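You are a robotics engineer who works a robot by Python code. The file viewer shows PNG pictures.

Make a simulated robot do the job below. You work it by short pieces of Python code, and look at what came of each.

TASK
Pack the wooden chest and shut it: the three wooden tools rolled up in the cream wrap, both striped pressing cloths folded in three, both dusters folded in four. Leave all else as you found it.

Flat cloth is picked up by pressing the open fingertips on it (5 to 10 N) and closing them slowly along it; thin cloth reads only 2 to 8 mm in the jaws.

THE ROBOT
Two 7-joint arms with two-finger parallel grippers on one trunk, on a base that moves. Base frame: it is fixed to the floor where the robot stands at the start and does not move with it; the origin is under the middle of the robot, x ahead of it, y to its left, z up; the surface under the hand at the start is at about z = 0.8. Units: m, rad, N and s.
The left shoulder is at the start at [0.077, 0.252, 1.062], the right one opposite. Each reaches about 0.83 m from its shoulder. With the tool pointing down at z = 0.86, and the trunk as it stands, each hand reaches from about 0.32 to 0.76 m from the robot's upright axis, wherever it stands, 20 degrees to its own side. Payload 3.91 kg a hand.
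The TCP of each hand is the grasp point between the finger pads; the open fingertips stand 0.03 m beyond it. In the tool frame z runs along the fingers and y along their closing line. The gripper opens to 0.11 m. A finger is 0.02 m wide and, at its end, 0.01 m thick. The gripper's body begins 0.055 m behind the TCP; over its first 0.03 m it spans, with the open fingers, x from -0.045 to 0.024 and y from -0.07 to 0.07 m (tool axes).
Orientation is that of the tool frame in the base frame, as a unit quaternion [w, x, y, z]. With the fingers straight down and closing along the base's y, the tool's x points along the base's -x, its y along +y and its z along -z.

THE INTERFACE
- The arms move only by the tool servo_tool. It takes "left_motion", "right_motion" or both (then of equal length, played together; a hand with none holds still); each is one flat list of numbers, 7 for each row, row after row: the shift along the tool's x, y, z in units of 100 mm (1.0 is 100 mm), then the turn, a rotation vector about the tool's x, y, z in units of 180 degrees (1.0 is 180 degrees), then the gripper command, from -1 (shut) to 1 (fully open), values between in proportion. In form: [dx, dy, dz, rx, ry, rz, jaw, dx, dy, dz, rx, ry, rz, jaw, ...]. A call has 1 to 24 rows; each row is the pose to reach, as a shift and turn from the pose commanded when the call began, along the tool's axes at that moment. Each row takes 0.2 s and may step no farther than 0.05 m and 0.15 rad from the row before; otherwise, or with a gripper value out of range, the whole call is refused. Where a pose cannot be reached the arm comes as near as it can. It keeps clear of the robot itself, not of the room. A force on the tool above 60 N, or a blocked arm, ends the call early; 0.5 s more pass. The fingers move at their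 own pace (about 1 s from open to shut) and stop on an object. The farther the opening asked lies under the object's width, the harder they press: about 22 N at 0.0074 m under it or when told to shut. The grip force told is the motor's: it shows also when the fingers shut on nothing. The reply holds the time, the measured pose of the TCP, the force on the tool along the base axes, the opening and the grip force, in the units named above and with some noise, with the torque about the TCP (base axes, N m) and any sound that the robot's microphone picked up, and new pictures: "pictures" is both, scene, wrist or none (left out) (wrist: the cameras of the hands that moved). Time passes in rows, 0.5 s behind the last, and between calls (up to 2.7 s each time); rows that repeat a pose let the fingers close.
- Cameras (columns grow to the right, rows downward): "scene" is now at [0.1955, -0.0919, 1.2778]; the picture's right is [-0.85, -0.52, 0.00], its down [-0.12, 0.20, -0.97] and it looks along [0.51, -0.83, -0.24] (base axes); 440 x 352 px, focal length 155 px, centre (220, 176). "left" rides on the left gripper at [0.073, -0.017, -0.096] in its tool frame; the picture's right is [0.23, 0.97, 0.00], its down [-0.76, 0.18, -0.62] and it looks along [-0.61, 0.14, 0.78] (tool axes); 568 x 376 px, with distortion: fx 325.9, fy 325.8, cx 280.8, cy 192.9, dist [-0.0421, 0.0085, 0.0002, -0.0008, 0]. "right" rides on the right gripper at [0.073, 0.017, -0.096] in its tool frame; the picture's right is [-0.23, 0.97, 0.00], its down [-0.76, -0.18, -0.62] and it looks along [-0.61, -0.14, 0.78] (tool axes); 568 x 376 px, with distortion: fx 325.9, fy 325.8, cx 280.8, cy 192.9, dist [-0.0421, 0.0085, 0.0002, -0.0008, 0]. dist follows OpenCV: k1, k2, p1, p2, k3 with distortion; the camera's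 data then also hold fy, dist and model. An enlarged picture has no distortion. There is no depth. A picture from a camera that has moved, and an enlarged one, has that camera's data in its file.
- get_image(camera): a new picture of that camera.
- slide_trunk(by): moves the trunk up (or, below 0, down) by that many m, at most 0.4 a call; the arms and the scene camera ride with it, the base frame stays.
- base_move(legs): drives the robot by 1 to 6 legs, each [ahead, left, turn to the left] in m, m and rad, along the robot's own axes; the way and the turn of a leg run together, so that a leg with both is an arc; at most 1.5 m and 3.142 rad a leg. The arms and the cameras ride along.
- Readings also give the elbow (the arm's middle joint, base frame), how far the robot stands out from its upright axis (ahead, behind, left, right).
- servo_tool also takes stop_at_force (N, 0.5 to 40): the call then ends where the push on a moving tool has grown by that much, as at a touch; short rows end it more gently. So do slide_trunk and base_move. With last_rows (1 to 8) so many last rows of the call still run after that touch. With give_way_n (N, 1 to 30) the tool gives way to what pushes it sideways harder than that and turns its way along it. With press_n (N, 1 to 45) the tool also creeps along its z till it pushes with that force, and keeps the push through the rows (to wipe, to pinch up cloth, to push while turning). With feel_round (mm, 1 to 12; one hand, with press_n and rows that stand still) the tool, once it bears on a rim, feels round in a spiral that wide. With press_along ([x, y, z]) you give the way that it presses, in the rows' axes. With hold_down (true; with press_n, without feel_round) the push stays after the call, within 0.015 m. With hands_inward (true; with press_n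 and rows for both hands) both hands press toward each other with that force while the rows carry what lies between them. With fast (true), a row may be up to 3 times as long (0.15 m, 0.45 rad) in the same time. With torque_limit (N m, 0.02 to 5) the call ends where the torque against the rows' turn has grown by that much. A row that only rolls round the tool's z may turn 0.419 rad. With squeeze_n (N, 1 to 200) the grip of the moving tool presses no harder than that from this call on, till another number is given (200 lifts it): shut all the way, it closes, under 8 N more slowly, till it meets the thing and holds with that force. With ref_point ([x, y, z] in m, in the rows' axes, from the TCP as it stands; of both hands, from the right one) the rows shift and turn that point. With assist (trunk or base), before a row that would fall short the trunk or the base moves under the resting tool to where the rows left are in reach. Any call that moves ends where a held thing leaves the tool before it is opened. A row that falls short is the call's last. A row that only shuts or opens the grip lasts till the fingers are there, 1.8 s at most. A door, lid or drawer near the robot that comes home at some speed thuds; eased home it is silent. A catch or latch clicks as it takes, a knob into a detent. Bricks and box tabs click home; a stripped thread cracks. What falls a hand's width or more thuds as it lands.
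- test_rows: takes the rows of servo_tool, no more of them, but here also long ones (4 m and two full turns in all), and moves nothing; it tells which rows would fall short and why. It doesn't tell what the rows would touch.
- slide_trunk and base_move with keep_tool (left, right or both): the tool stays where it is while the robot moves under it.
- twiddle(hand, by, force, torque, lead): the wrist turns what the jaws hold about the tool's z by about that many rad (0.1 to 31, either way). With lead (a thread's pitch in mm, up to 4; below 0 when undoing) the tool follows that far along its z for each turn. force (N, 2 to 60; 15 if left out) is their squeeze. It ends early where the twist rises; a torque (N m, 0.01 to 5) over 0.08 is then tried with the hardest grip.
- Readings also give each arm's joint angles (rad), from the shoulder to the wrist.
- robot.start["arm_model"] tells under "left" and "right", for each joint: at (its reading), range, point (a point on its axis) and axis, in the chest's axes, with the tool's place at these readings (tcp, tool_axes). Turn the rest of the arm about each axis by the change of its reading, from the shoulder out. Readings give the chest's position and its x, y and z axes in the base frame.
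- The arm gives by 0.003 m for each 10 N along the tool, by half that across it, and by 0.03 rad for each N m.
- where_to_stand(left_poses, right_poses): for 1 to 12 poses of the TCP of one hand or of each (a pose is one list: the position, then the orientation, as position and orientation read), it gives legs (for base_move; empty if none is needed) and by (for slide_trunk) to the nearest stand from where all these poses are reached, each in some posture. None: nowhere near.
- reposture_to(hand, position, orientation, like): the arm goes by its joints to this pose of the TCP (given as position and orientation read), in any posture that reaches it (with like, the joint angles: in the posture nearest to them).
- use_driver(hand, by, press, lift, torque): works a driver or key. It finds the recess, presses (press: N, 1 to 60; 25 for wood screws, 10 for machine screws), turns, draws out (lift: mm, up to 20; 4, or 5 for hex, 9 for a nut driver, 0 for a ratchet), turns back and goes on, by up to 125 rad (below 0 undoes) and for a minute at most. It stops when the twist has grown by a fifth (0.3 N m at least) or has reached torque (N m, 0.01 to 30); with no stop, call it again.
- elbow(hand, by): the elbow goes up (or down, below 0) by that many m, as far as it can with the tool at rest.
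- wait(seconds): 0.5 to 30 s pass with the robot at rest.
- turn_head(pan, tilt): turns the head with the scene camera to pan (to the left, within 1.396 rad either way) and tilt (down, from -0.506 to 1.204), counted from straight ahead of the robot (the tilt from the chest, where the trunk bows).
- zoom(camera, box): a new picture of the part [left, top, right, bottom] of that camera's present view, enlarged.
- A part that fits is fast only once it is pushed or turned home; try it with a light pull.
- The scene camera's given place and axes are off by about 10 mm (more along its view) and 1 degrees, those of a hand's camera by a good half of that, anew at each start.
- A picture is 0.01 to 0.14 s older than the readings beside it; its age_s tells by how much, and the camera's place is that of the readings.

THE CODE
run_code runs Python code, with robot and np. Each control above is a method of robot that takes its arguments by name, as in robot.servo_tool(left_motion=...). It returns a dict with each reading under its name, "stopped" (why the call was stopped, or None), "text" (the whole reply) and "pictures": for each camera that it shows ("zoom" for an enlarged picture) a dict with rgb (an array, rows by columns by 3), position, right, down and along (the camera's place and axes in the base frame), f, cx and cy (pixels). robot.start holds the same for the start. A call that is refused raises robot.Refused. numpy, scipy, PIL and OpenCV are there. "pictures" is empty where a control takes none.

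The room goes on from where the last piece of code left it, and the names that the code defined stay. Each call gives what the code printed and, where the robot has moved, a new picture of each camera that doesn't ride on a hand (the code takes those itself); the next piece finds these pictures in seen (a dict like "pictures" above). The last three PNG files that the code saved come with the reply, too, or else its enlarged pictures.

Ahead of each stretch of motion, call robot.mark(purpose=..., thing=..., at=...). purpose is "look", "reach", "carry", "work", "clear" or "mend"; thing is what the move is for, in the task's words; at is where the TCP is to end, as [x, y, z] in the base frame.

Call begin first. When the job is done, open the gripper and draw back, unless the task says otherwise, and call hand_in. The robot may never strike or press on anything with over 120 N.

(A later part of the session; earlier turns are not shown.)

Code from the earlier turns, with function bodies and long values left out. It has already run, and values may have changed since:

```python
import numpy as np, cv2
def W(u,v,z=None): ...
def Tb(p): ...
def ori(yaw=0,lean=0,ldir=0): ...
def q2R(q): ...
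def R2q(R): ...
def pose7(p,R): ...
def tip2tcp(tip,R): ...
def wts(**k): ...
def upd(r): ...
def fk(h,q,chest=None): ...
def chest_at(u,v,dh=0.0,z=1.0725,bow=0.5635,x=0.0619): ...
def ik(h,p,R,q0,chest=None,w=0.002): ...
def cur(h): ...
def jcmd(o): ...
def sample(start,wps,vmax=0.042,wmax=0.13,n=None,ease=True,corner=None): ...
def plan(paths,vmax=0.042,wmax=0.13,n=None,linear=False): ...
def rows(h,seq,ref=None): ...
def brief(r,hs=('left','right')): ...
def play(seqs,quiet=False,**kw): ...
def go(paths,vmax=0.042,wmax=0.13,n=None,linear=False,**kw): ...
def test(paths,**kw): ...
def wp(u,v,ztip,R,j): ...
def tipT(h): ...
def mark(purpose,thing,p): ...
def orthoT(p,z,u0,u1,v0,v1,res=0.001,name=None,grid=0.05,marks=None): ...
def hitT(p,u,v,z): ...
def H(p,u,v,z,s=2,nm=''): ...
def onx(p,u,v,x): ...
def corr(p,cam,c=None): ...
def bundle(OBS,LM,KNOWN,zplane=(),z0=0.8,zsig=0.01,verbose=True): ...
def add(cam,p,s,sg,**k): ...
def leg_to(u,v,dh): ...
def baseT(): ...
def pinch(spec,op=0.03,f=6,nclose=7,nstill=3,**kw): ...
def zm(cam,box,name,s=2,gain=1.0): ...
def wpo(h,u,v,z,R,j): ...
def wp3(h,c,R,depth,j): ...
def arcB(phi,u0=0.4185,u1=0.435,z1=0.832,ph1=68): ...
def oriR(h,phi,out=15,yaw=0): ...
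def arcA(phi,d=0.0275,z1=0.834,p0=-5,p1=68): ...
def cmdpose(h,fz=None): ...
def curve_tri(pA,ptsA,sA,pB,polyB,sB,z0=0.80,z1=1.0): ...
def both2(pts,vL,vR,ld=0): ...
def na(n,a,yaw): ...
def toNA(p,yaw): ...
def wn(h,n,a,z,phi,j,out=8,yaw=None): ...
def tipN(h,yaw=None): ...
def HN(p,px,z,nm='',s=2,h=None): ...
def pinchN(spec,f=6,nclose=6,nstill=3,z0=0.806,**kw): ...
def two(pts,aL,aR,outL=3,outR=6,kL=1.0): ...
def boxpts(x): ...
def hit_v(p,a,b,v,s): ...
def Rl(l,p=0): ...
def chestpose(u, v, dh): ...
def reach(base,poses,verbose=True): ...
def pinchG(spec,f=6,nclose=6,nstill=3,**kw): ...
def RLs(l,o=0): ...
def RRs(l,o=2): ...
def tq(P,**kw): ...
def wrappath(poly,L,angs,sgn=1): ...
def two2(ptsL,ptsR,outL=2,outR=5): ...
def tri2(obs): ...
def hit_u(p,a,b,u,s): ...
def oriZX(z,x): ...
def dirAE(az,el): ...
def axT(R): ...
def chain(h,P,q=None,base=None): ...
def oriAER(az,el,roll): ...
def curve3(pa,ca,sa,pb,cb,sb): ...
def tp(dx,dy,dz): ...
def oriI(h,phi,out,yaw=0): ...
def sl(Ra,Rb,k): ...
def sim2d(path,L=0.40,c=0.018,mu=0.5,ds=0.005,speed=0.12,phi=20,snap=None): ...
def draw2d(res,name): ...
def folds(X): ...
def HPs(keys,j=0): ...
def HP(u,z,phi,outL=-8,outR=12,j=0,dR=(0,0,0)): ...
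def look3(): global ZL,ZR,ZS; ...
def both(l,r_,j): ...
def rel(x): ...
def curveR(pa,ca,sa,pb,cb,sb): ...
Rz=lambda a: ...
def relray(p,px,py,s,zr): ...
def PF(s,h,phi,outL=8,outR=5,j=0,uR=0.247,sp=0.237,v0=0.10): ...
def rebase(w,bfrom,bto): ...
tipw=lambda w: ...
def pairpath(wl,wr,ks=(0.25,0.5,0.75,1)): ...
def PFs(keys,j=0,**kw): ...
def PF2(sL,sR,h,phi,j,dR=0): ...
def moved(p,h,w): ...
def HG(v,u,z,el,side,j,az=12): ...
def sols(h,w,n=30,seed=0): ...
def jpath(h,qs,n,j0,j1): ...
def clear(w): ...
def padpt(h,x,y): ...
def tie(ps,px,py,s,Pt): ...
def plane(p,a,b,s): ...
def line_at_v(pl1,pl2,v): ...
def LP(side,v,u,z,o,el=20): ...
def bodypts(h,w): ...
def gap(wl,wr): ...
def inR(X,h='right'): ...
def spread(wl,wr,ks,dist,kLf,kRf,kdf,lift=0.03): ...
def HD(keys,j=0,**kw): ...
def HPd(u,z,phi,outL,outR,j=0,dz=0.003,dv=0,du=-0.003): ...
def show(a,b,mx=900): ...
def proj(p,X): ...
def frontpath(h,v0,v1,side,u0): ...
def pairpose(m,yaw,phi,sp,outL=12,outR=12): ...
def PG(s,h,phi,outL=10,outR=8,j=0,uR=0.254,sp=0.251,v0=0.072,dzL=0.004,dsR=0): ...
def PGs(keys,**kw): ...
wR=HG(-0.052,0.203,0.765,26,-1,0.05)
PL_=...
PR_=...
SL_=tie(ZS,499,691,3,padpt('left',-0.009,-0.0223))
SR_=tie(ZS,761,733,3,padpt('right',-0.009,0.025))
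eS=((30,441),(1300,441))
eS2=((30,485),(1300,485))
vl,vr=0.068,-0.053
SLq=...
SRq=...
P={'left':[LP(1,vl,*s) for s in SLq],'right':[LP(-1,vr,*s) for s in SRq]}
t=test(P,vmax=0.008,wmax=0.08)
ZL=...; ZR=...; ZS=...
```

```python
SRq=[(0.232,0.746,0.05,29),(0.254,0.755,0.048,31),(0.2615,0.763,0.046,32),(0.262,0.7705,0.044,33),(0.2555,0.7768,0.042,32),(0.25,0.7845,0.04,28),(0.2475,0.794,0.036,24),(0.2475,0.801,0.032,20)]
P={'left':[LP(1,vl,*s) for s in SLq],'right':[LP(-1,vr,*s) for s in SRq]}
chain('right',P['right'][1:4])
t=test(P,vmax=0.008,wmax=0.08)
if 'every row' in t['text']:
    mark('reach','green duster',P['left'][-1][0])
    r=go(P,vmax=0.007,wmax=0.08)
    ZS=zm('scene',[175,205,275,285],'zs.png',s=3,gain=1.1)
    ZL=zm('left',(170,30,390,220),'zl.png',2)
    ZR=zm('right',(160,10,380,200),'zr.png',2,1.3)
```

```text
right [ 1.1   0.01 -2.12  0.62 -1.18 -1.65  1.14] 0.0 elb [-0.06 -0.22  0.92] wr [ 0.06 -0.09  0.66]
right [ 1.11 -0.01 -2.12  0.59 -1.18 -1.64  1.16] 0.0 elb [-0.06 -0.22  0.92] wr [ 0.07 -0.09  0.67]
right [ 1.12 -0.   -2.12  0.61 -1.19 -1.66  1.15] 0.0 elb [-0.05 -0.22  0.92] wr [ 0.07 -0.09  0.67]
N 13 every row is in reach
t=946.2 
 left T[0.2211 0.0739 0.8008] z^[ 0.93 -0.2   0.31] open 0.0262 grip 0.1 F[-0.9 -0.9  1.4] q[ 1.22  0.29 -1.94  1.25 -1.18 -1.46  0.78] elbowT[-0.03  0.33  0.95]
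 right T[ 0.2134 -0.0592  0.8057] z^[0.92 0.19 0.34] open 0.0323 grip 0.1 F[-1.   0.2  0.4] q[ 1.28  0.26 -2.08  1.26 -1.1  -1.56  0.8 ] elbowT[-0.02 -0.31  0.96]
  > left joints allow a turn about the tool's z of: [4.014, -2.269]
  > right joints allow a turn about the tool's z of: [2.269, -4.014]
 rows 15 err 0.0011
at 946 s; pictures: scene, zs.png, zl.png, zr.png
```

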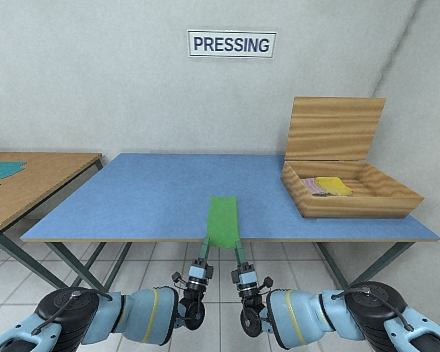

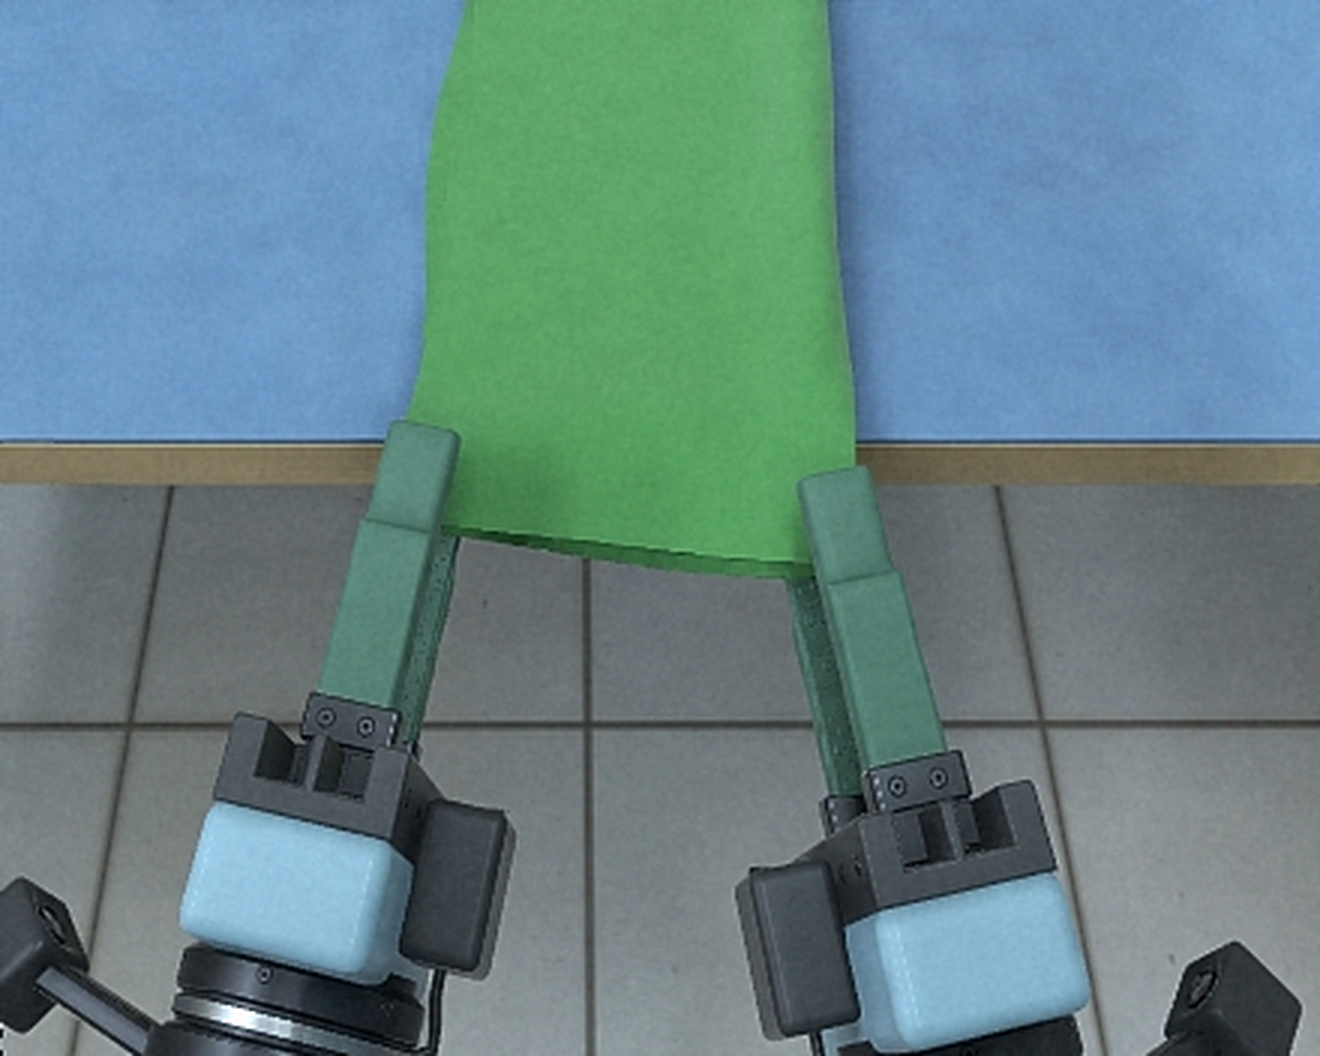

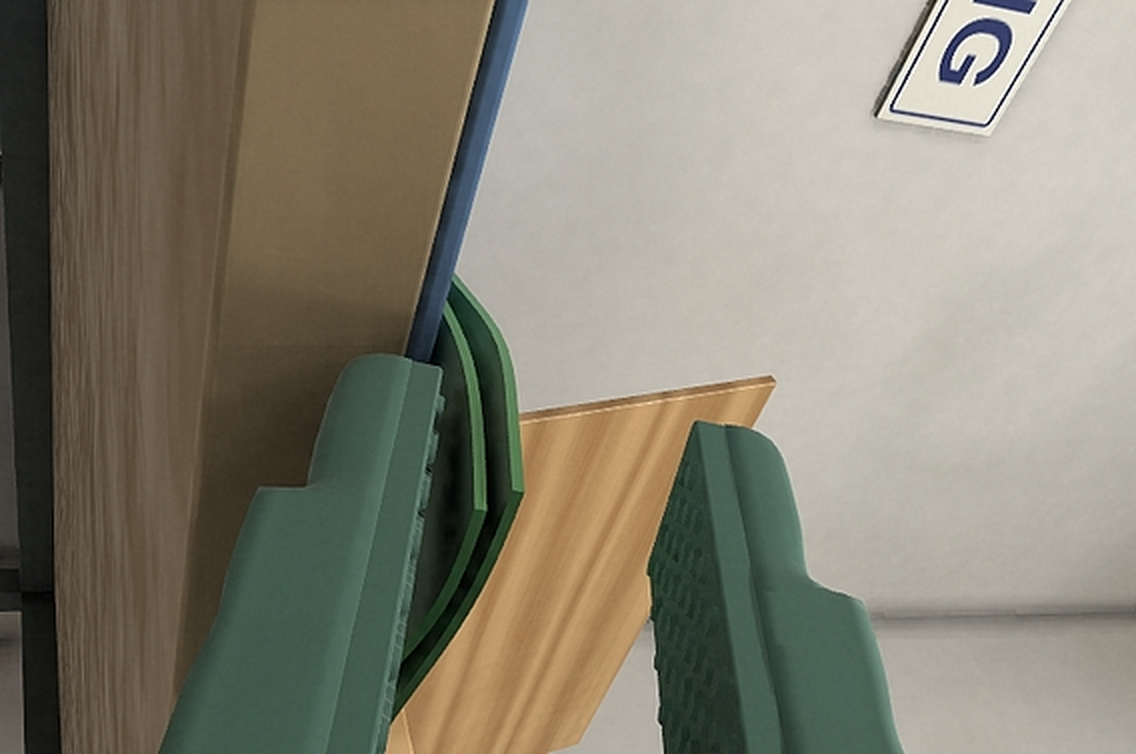

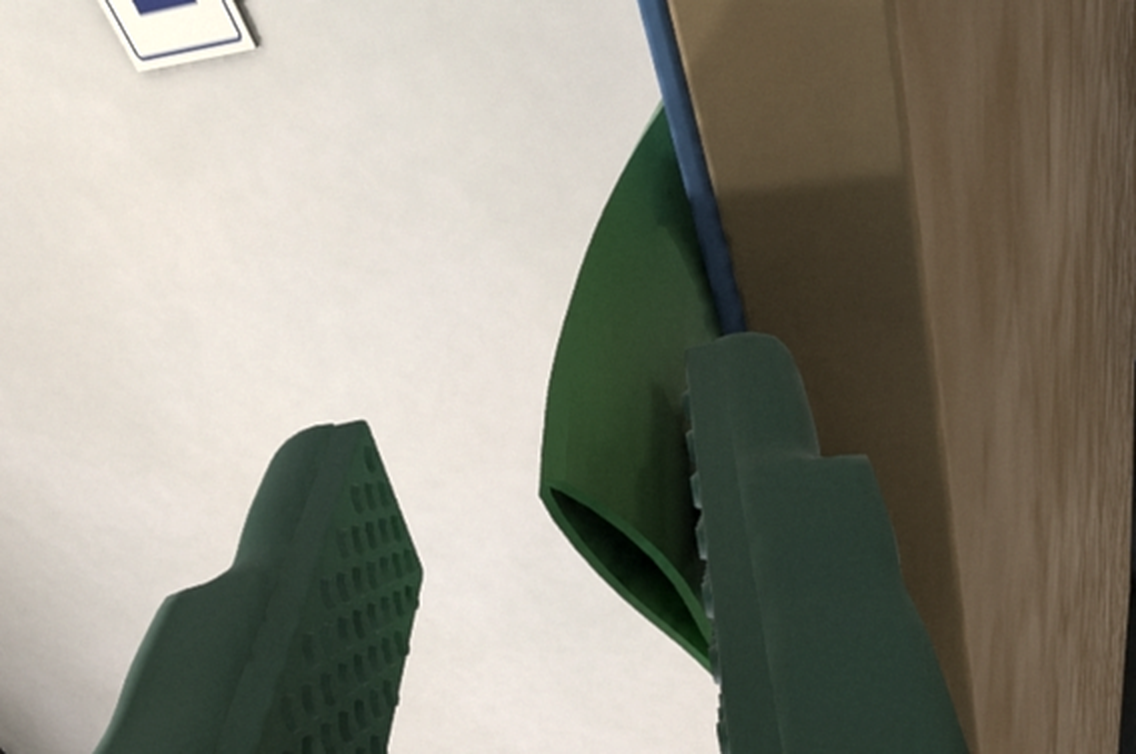

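```python
SLq=[(0.2525,0.801,0.016,18),(0.2525,0.804,0.005,18),(0.2525,0.805,0.0,18),(0.2525,0.805,0.0,18)]
SRq=[(0.249,0.805,0.021,20),(0.2505,0.809,0.009,19),(0.251,0.811,0.0,18),(0.251,0.811,0.0,18)]
r=play({'left':[LP(1,vl,*s) for s in SLq],'right':[LP(-1,vr,*s) for s in SRq]})
ZS=zm('scene',[175,205,275,285],'zs.png',s=3,gain=1.1)
ZL=zm('left',(170,30,390,220),'zl.png',2)
ZR=zm('right',(160,10,380,200),'zr.png',2,1.3)
```

```text
t=947.1 
 left T[0.2252 0.0741 0.7962] z^[ 0.93 -0.2   0.31] open 0.0027 grip 22.0 F[-0.9 -1.   1.3] q[ 1.22  0.28 -1.94  1.22 -1.18 -1.45  0.8 ] elbowT[-0.03  0.32  0.95]
 right T[ 0.2241 -0.0593  0.8016] z^[0.93 0.2  0.31] open 0.0029 grip 22.4 F[-0.8 -0.   0.4] q[ 1.29  0.26 -2.07  1.24 -1.08 -1.52  0.82] elbowT[-0.01 -0.3   0.96]
  > left joints allow a turn about the tool's z of: [4.014, -2.269]
  > right joints allow a turn about the tool's z of: [2.269, -4.014]
 rows 4 err 0.0011
at 947 s; pictures: scene, zs.png, zl.png, zr.png
```

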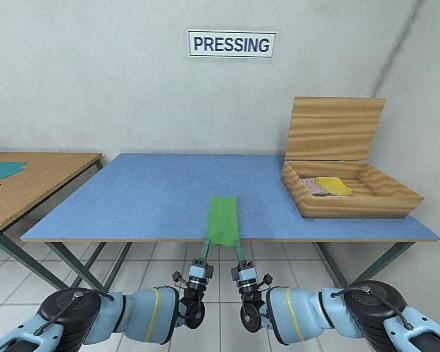

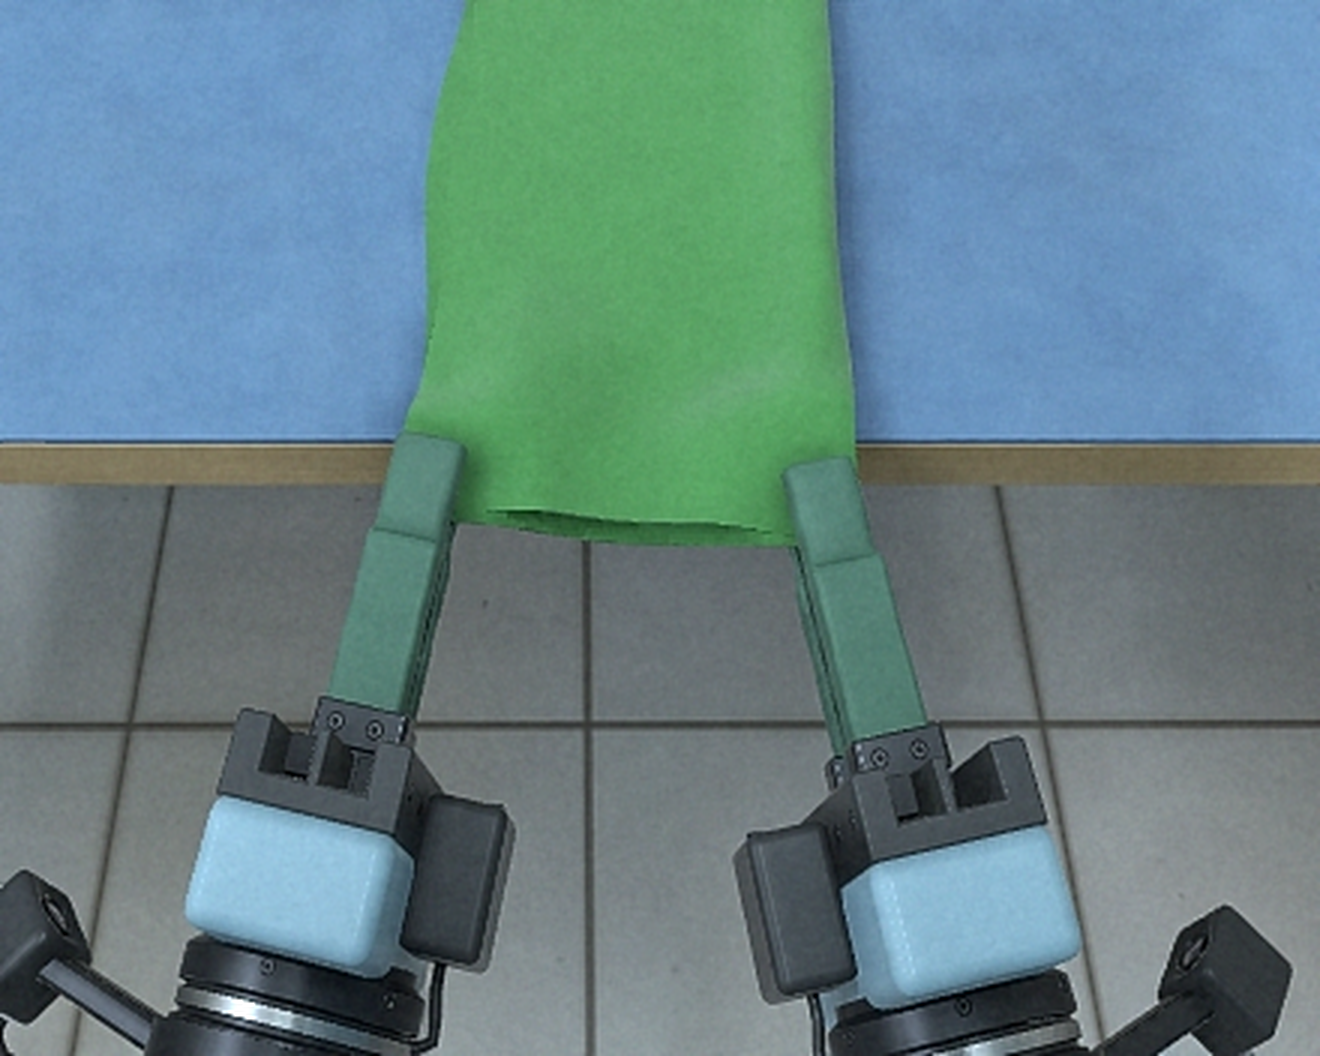

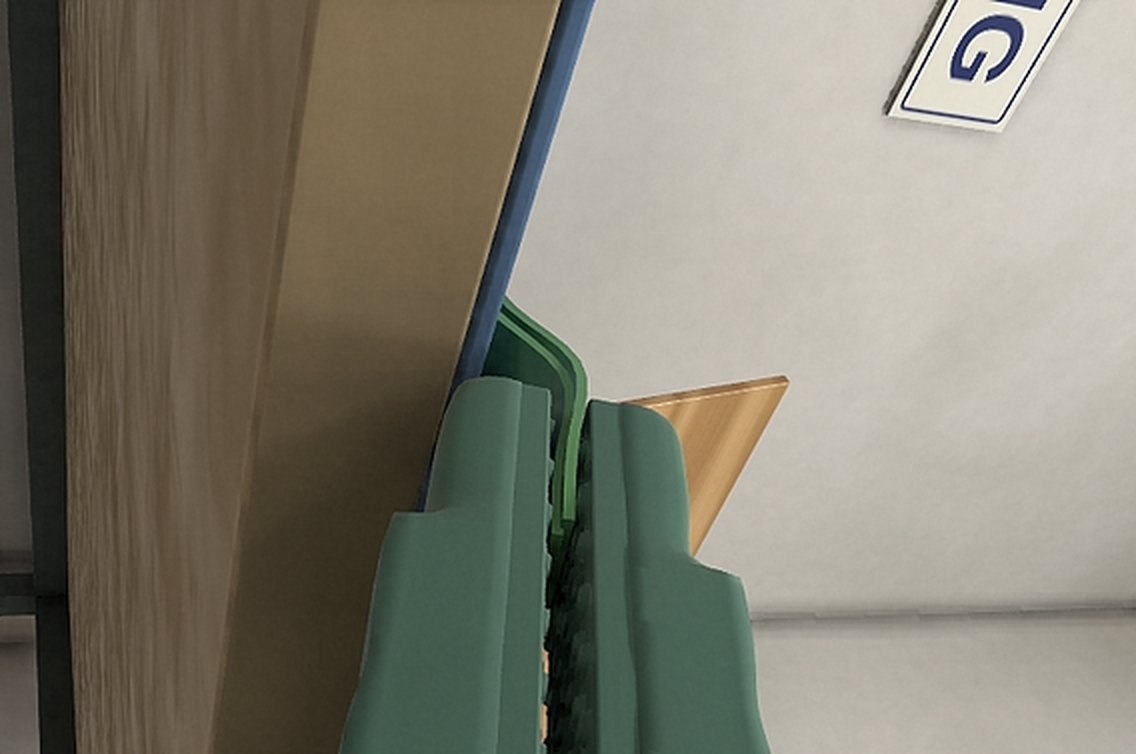

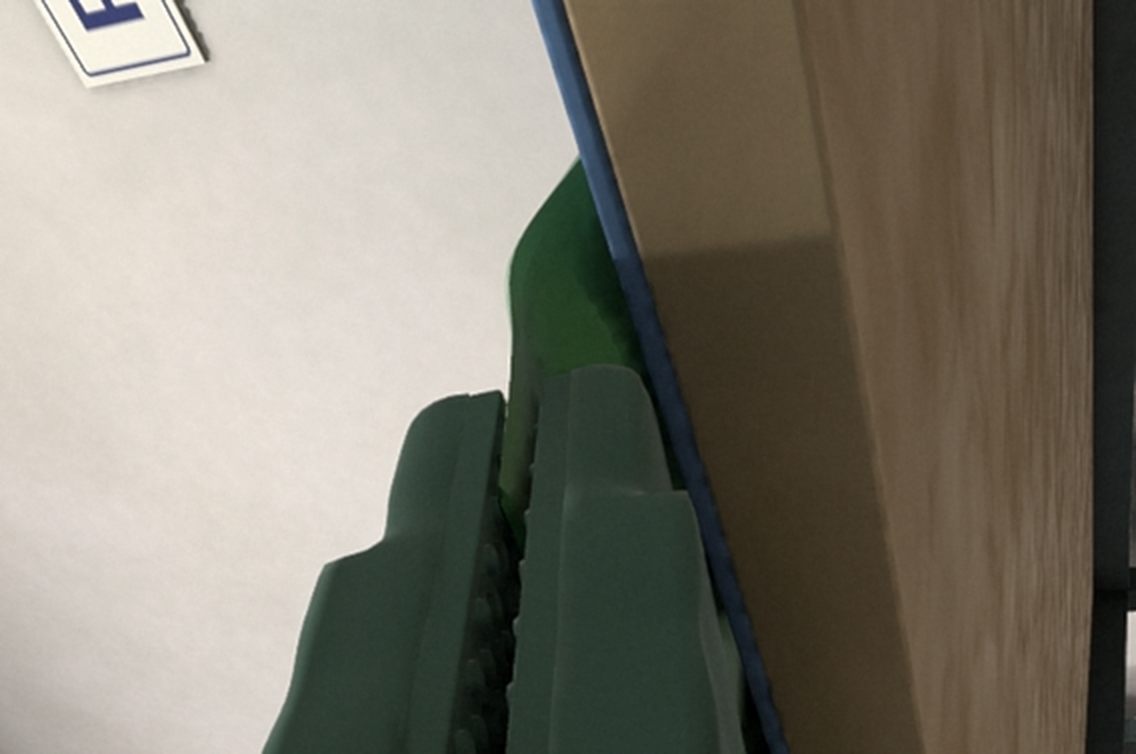

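```python
a=H(ZS,433,437,0.815,3,'L tip'); b=H(ZS,819,462,0.815,3,'R tip'); print(np.linalg.norm(a-b), tipT('left'),tipT('right'))
vL,vR=-0.455,-0.562
BC=(0.04,-0.32,-7.0); b3=(*baseT()[0],baseT()[1])
wl_c,wr_c=HPd(0.52,1.225,14,11,13,dz=0.0,du=0.0)
wl0,wr0=rebase(wl_c,b3,BC),rebase(wr_c,b3,BC); print(tipw(wl0),tipw(wr0))
def pp(m,yaw,phi,sp,outL=12,outR=12,dz=0.004):
    e=dirAE(90+yaw,0); m=np.array(m)
    return wp(*(m+e*sp/2),oriR('left',phi,outL,yaw),0), wp(*(m-e*sp/2+[0.001,0,dz]),oriR('right',phi,outR,yaw),0)
Q=[pp((0.254,0.007,0.83),0,102,0.118,dz=0.006),pp((0.28,0.005,0.895),0,82,0.114,dz=0.005),pp((0.295,-0.005,0.975),1,60,0.11),pp((0.28,-0.035,1.07),3,38,0.108),pp((0.235,-0.085,1.16),5,22,0.107,11,13),(wl0,wr0)]
P={'left':[q[0] for q in Q],'right':[q[1] for q in Q]}
print([gap(*q) for q in Q])
qL=chain('left',P['left']);qR=chain('right',P['right']); t=test(P,vmax=0.025,wmax=0.11)
K=HD([(0.525,1.083,14,11,13),(0.60,1.014,19,9,13),(0.655,0.953,24,6,13),(0.60,0.898,25,0,14),(0.545,0.845,25,-5,15)])
chain('left',K['left'],qL,BC);chain('right',K['right'],qR,BC); print([gap(a,b) for a,b in zip(K['left'],K['right'])])
```

```text
L tip [0.2491 0.0662 0.815 ]
R tip [ 0.2431 -0.0472  0.815 ]
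0.11348580594711107 [0.25307911 0.06800721 0.80544336] [ 0.25197184 -0.05331186  0.81098852]
[ 0.17587451 -0.06949645  1.225     ] [ 0.19387726 -0.17508954  1.228     ]
[np.float64(0.066), np.float64(0.062), np.float64(0.057), np.float64(0.056), np.float64(0.055), np.float64(0.055)]
left [ 1.29  0.37 -1.93  1.45 -1.05 -1.39  0.62] 0.0 elb [-0.02  0.35  0.97] wr [0.04 0.11 0.79]
left [ 1.52  0.49 -1.84  1.81 -0.49 -1.23  0.34] 0.0 elb [0.01 0.39 1.04] wr [0.07 0.11 0.92]
left [ 1.8   0.5  -1.67  1.92  0.3  -1.21  0.05] 0.0 elb [0.04 0.39 1.13] wr [0.11 0.09 1.08]
left [ 1.98  0.37 -1.41  1.75  1.   -1.41 -0.2 ] 0.0 elb [0.06 0.35 1.19] wr [0.14 0.06 1.24]
left [ 2.14  0.15 -1.25  1.47  1.37 -1.68 -0.22] 0.0 elb [0.06 0.28 1.25] wr [0.15 0.   1.36]
left [ 2.27 -0.   -1.15  1.31  1.54 -1.83 -0.13] 0.0 elb [0.05 0.23 1.29] wr [ 0.12 -0.03  1.43]
right [ 1.38  0.33 -2.06  1.46 -0.96 -1.46  0.65] 0.0 elb [-0.   -0.33  0.99] wr [ 0.04 -0.1   0.79]
right [ 1.63  0.47 -1.96  1.82 -0.44 -1.27  0.43] 0.0 elb [ 0.03 -0.37  1.07] wr [ 0.07 -0.1   0.93]
right [ 1.95  0.55 -1.84  1.95  0.33 -1.08  0.14] 0.0 elb [ 0.03 -0.4   1.17] wr [ 0.11 -0.11  1.09]
right [ 2.13  0.63 -1.59  1.84  1.19 -1.16 -0.38] 0.0 elb [ 0.02 -0.42  1.23] wr [ 0.15 -0.14  1.24]
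right [ 2.25  0.69 -1.41  1.69  1.67 -1.47 -0.66] 0.0 elb [-0.   -0.43  1.26] wr [ 0.17 -0.19  1.36]
right [ 2.36  0.72 -1.35  1.61  1.89 -1.7  -0.72] 0.0 elb [-0.02 -0.44  1.29] wr [ 0.15 -0.23  1.44]
N 21 every row is in reach
left [ 2.02  0.09 -1.3   1.56  1.38 -1.66 -0.03] 0.0 elb [ 0.46 -0.12  1.21] wr [ 0.47 -0.41  1.29]
left [ 1.94  0.07 -1.42  1.38  1.23 -1.5  -0.18] 0.0 elb [ 0.46 -0.12  1.18] wr [ 0.53 -0.42  1.22]
left [ 1.88  0.   -1.52  1.17  1.1  -1.36 -0.27] 0.0 elb [ 0.45 -0.15  1.15] wr [ 0.57 -0.43  1.15]
left [ 1.81 -0.02 -1.63  1.31  1.   -1.45 -0.06] 0.0 elb [ 0.45 -0.15  1.13] wr [ 0.51 -0.46  1.1 ]
left [ 1.73 -0.08 -1.72  1.37  0.94 -1.53  0.11] 0.0 elb [ 0.44 -0.17  1.1 ] wr [ 0.45 -0.47  1.04]
right [ 2.14  0.84 -1.44  1.86  1.71 -1.46 -0.68] 0.0 elb [ 0.27 -0.83  1.23] wr [ 0.48 -0.61  1.3 ]
right [ 2.01  0.75 -1.51  1.67  1.54 -1.27 -0.79] 0.0 elb [ 0.3  -0.81  1.19] wr [ 0.53 -0.61  1.22]
right [ 1.9   0.66 -1.55  1.5   1.43 -1.09 -0.88] 0.0 elb [ 0.32 -0.79  1.16] wr [ 0.57 -0.61  1.15]
right [ 1.8   0.79 -1.6   1.74  1.27 -0.98 -0.73] 0.0 elb [ 0.29 -0.82  1.14] wr [ 0.51 -0.62  1.1 ]
right [ 1.69  0.89 -1.64  1.91  1.09 -0.9  -0.6 ] 0.0 elb [ 0.25 -0.84  1.11] wr [ 0.46 -0.62  1.04]
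[np.float64(0.055), np.float64(0.052), np.float64(0.047), np.float64(0.04), np.float64(0.032)]
at 947 s; pictures: scene
```

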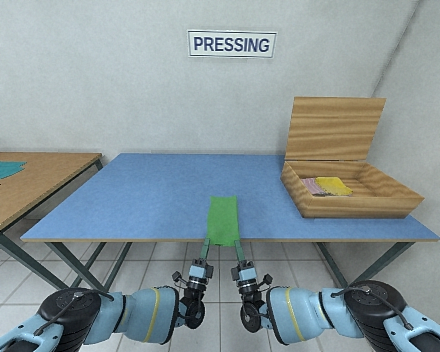

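```python
mark('carry','green duster',wl0[0])
r=go(P,vmax=0.025,wmax=0.10)
```

```text
t=952.4 
 left T[ 0.1675 -0.0632  1.2538] z^[ 0.26 -0.16 -0.95] open 0.0027 grip 22.1 F[-1.1  3.8  2.3] q[ 2.31  0.02 -1.23  1.32  1.61 -1.77 -0.12] elbowT[0.05 0.24 1.3 ]
 right T[ 0.1888 -0.1825  1.2567] z^[ 0.21  0.26 -0.94] open 0.0029 grip 22.2 F[-0.2 -0.3 -0.1] q[ 2.47  0.74 -1.51  1.61  1.97 -1.62 -0.75] elbowT[-0.03 -0.45  1.31]
  > left joints allow a turn about the tool's z of: [2.793, -3.142]
  > right joints allow a turn about the tool's z of: [4.014, -2.269]
 rows 22 err 0.0016
at 953 s; pictures: scene
```

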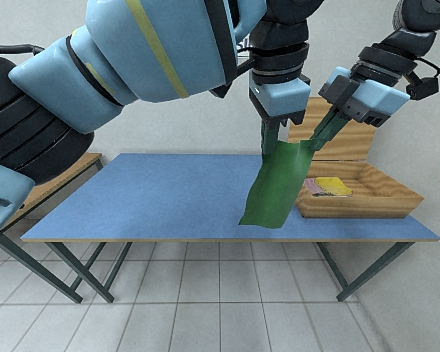

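```python
ZS=zm('scene',(170,70,350,250),'zs.png',3,1.15)
ZL=zm('left',(0,0,568,376),'zl.png',2)
ZR=zm('right',(0,0,568,376),'zr.png',2,1.1)
print(tipT('left'),tipT('right'))
```

```text
[ 0.17534809 -0.06811452  1.22527173] [ 0.19493447 -0.17481982  1.22835898]
at 954 s; pictures: zs.png, zl.png, zr.png
```

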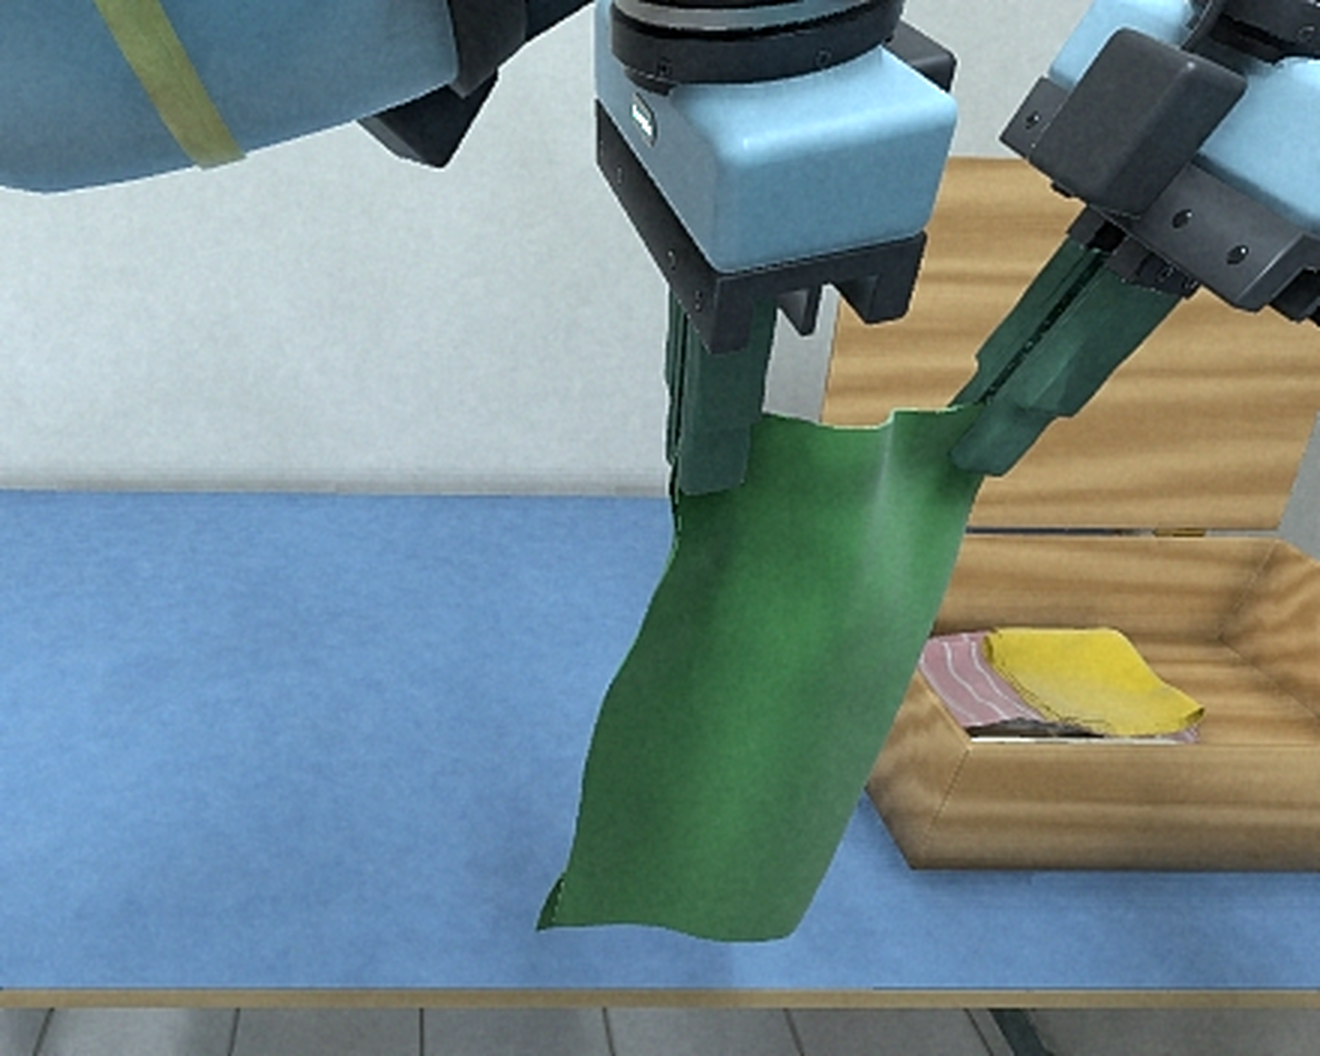

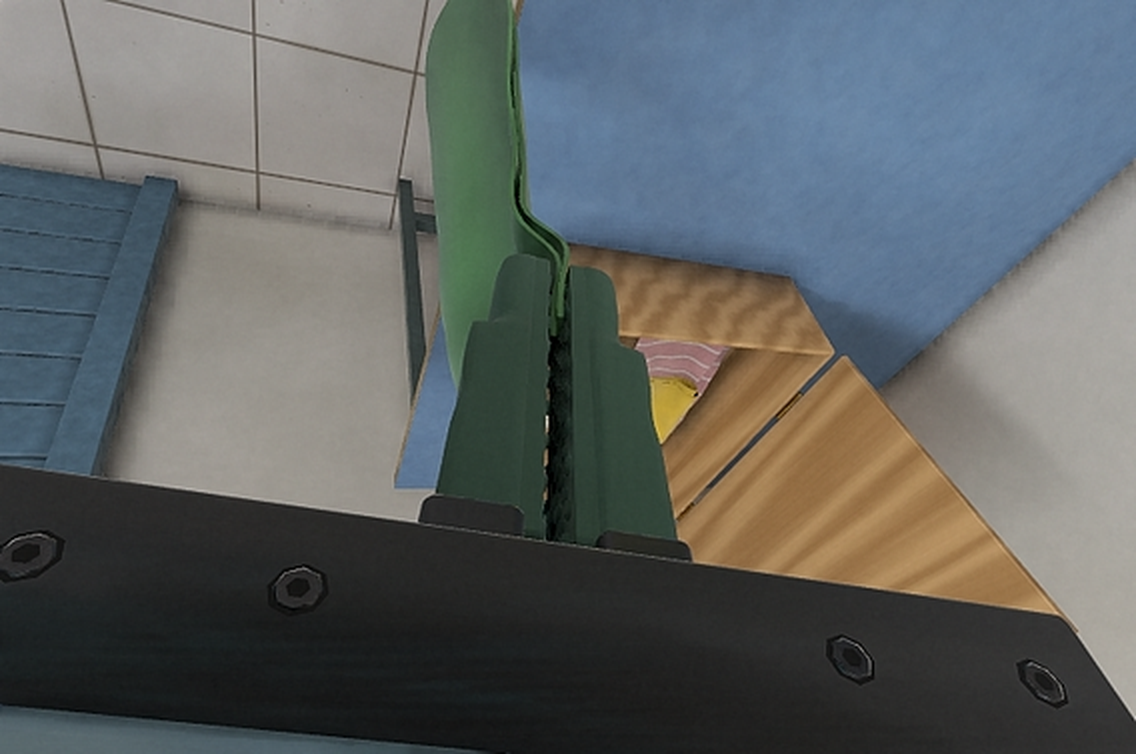

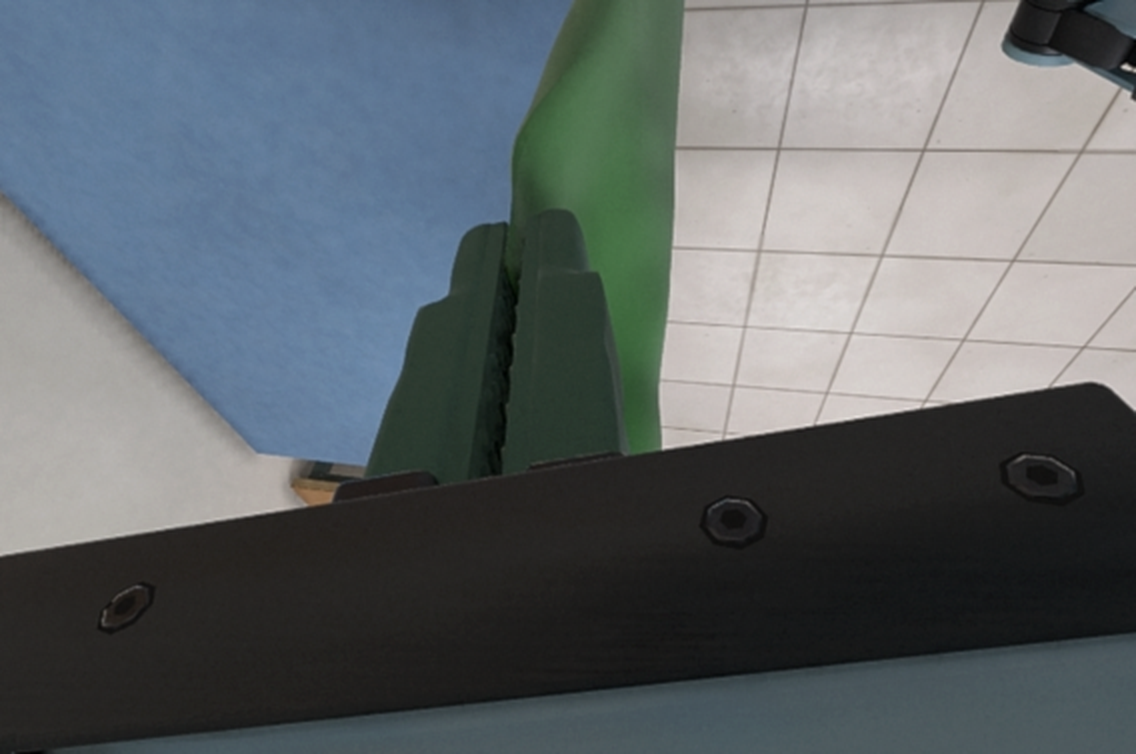

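```python
print(hit_u(ZS,537,930,0.172,3),hit_u(ZS,790,938,0.188,3))
mark('carry','green duster',wl_c[0])
lg=leg_to(*BC); print(lg)
r=upd(robot.base_move(legs=[lg])); brief(r); print(baseT(),tipT('left'),tipT('right'))
r=upd(robot.turn_head(pan=-0.4,tilt=0.6)); ch=chestpose(*baseT()[0],baseT()[1])
ZS=zm('scene',(110,130,310,330),'zs.png',3,1.25)
ZL=zm('left',(0,0,568,376),'zl.png',2)
ZR=zm('right',(0,0,568,376),'zr.png',2,1.1)
```

```text
[ 0.172  -0.0341  0.9798] [ 0.188  -0.1697  0.9554]
[0.37604845433041073, -0.30443806688503683, -0.122941960595019]
t=957.6 
 left T[ 0.5086 -0.4538  1.2533] z^[ 0.24 -0.2  -0.95] open 0.0027 grip 22.0 F[-0.7  3.5  2.2] q[ 2.31  0.02 -1.23  1.32  1.61 -1.77 -0.12] elbowT[ 0.43 -0.14  1.3 ]
 right T[ 0.515  -0.5747  1.256 ] z^[ 0.24  0.23 -0.94] open 0.0029 grip 22.2 F[-0.3 -0.7 -0.4] q[ 2.47  0.74 -1.51  1.61  1.96 -1.62 -0.75] elbowT[ 0.26 -0.81  1.31]
(array([ 0.034, -0.32 ]), -7.6) [ 0.51577169 -0.45964917  1.22476183] [ 0.52204317 -0.56780063  1.22767462]
at 959 s; pictures: scene, zs.png, zl.png, zr.png
```

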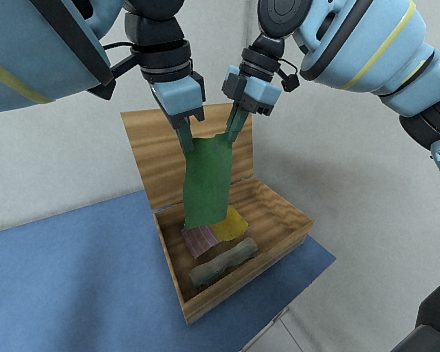

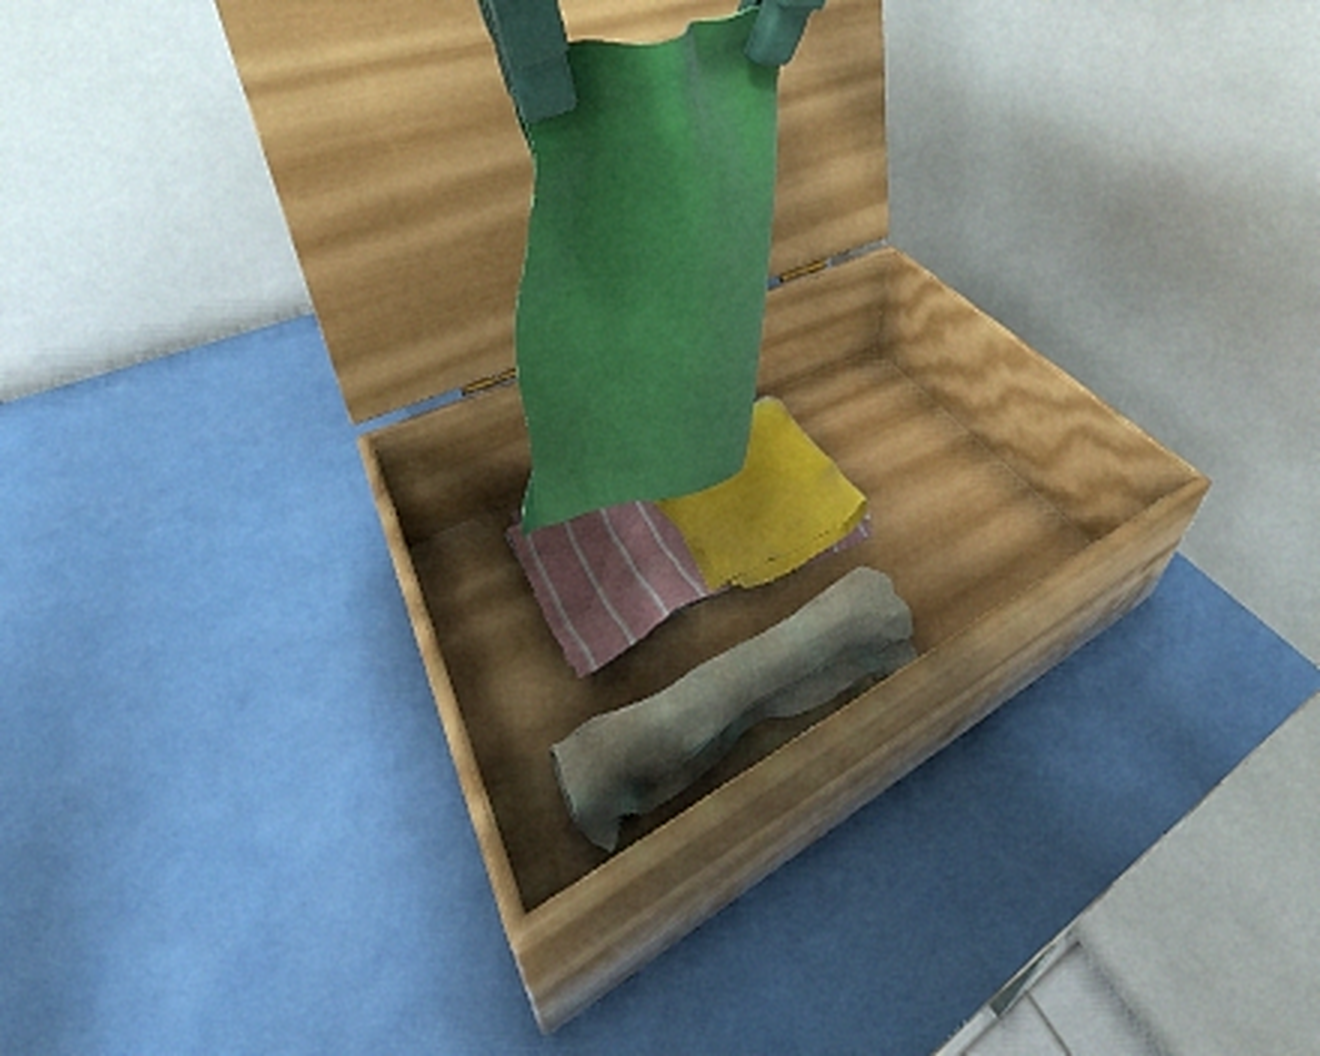

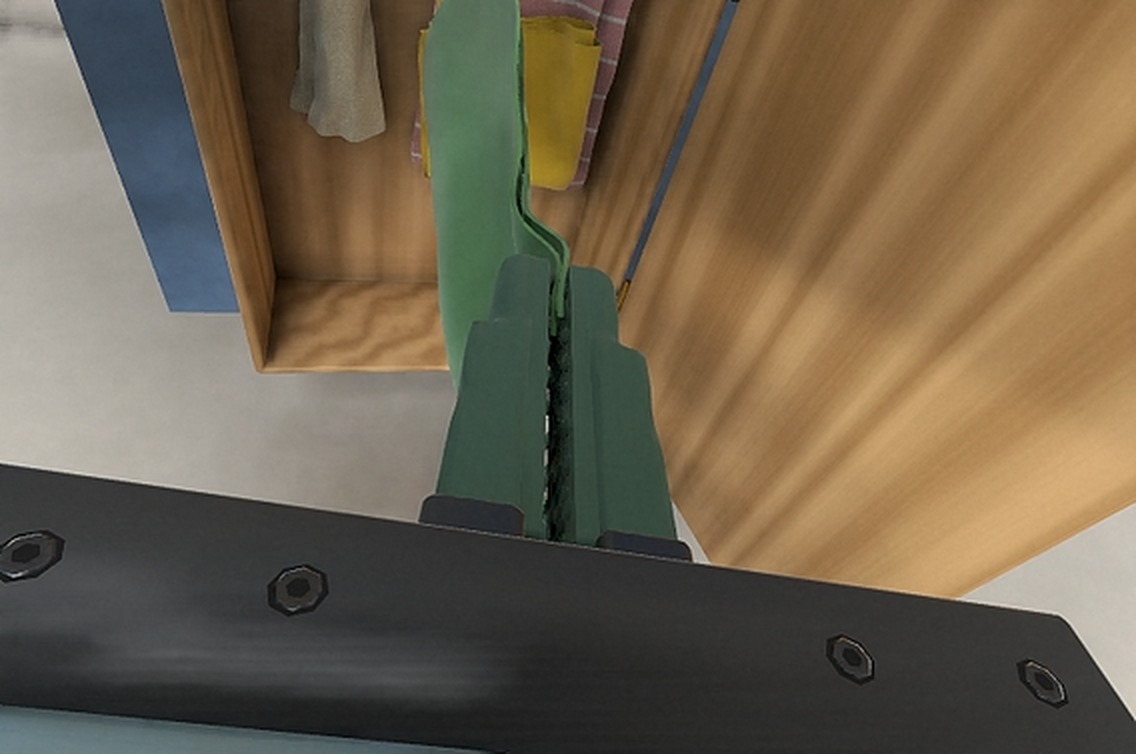

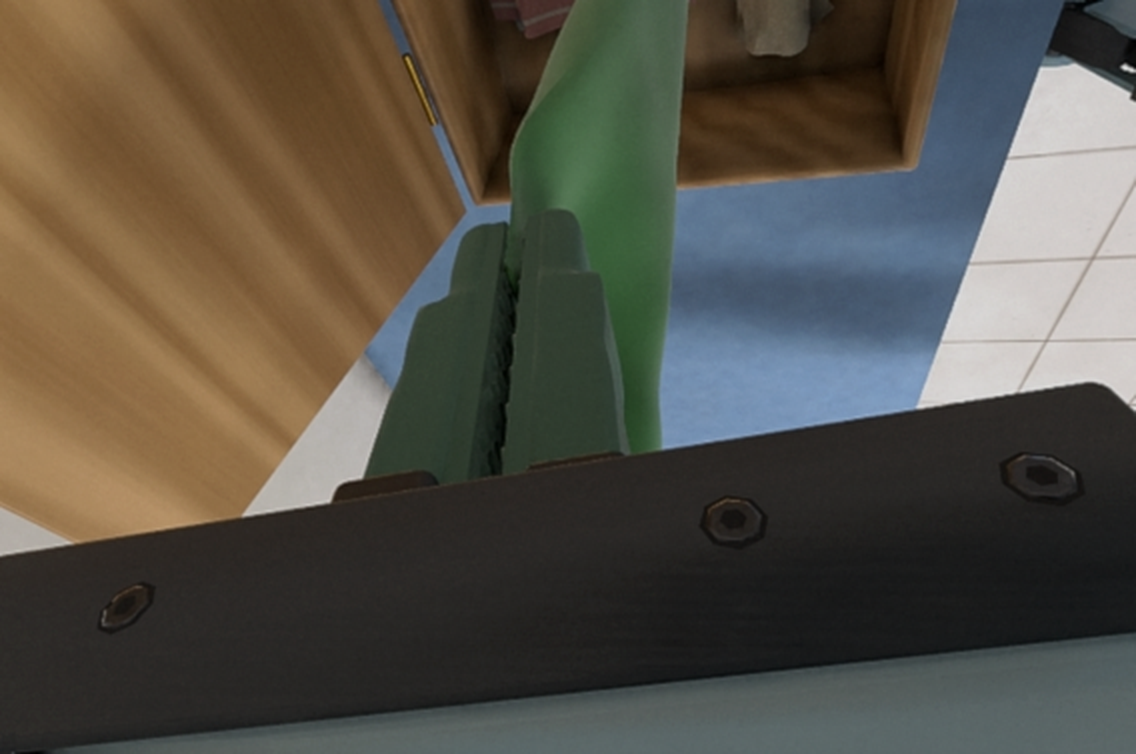

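```python
for nm,(a,b,z) in dict(rimNL=(518,945,.93),rimFL=(358,438,.93),rimNR=(1210,482,.93),pileNL=(582,676,.82),pileFL=(507,535,.822),yellowNL=(708,590,.826),yellowFL=(655,503,.832)).items(): H(ZS,a,b,z,3,nm)
for z in (0.955,0.965,0.975): H(ZS,523,533,z,3,'hemL'); H(ZS,742,470,z,3,'hemR')
H(ZR,915,170,.93,2,'rimNL');H(ZR,475,207,.93,2,'rimFL'); H(ZL,258,372,.93,2,'rimNR')
for a,b in[(527,150),(516,330),(778,70),(765,290)]: print(hit_u(ZS,a,b,0.515,3))
print(hit_u(ZS,572,43,0.507,3),hit_u(ZS,755,8,0.507,3))
```

```text
rimNL [ 0.3691 -0.3662  0.93  ]
rimFL [ 0.6825 -0.359   0.93  ]
rimNR [ 0.3775 -0.8363  0.93  ]
pileNL [ 0.5164 -0.445   0.82  ]
pileFL [ 0.6421 -0.4356  0.822 ]
yellowNL [ 0.5267 -0.545   0.826 ]
yellowFL [ 0.6073 -0.5432  0.832 ]
hemL [ 0.5376 -0.4285  0.955 ]
hemR [ 0.5161 -0.5613  0.955 ]
hemL [ 0.5301 -0.4271  0.965 ]
hemR [ 0.5091 -0.5566  0.965 ]
hemL [ 0.5225 -0.4258  0.975 ]
hemR [ 0.5021 -0.5519  0.975 ]
rimNL [ 0.3732 -0.3638  0.93  ]
rimFL [ 0.6929 -0.3609  0.93  ]
rimNR [ 0.3793 -0.8338  0.93  ]
[ 0.515  -0.4522  1.2049]
[ 0.515  -0.4373  1.1196]
[ 0.515  -0.5681  1.2158]
[ 0.515  -0.5689  1.0933]
[ 0.507  -0.4714  1.2475] [ 0.507  -0.5494  1.2486]
at 959 s; pictures: none, as the robot has not moved
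```

```python
vL,vR=-0.459,-0.566
S0=HD([(0.516,1.16,14,11,13),(0.517,1.101,14,11,13)],dz=0.006,du=0.004)
mark('carry','green duster',S0['left'][-1][0])
r=go(S0,vmax=0.02)
```

```text
t=961.9 
 left T[ 0.5102 -0.4545  1.1293] z^[ 0.24 -0.19 -0.95] open 0.0027 grip 22.4 F[-0.8  3.4  2.2] q[ 2.11  0.09 -1.35  1.54  1.47 -1.61 -0.02] elbowT[ 0.45 -0.12  1.24]
 right T[ 0.5189 -0.5731  1.1385] z^[ 0.24  0.23 -0.94] open 0.0029 grip 21.5 F[-0.5 -0.1 -0.2] q[ 2.29  0.83 -1.58  1.82  1.81 -1.41 -0.72] elbowT[ 0.26 -0.83  1.26]
  > left joints allow a turn about the tool's z of: [2.967, -3.142]
  > right joints allow a turn about the tool's z of: [4.014, -2.269]
 rows 7 err 0.0013
at 962 s; pictures: scene
```

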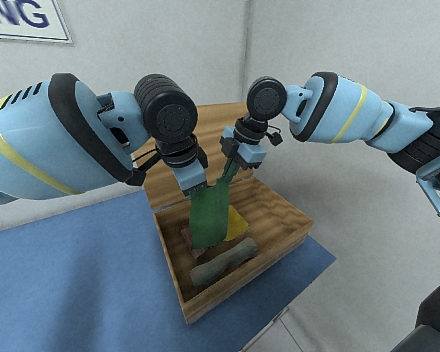

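```python
ZS=zm('scene',(135,150,295,290),'zs.png',3,1.3)
```

```text
at 962 s; pictures: zs.png
```

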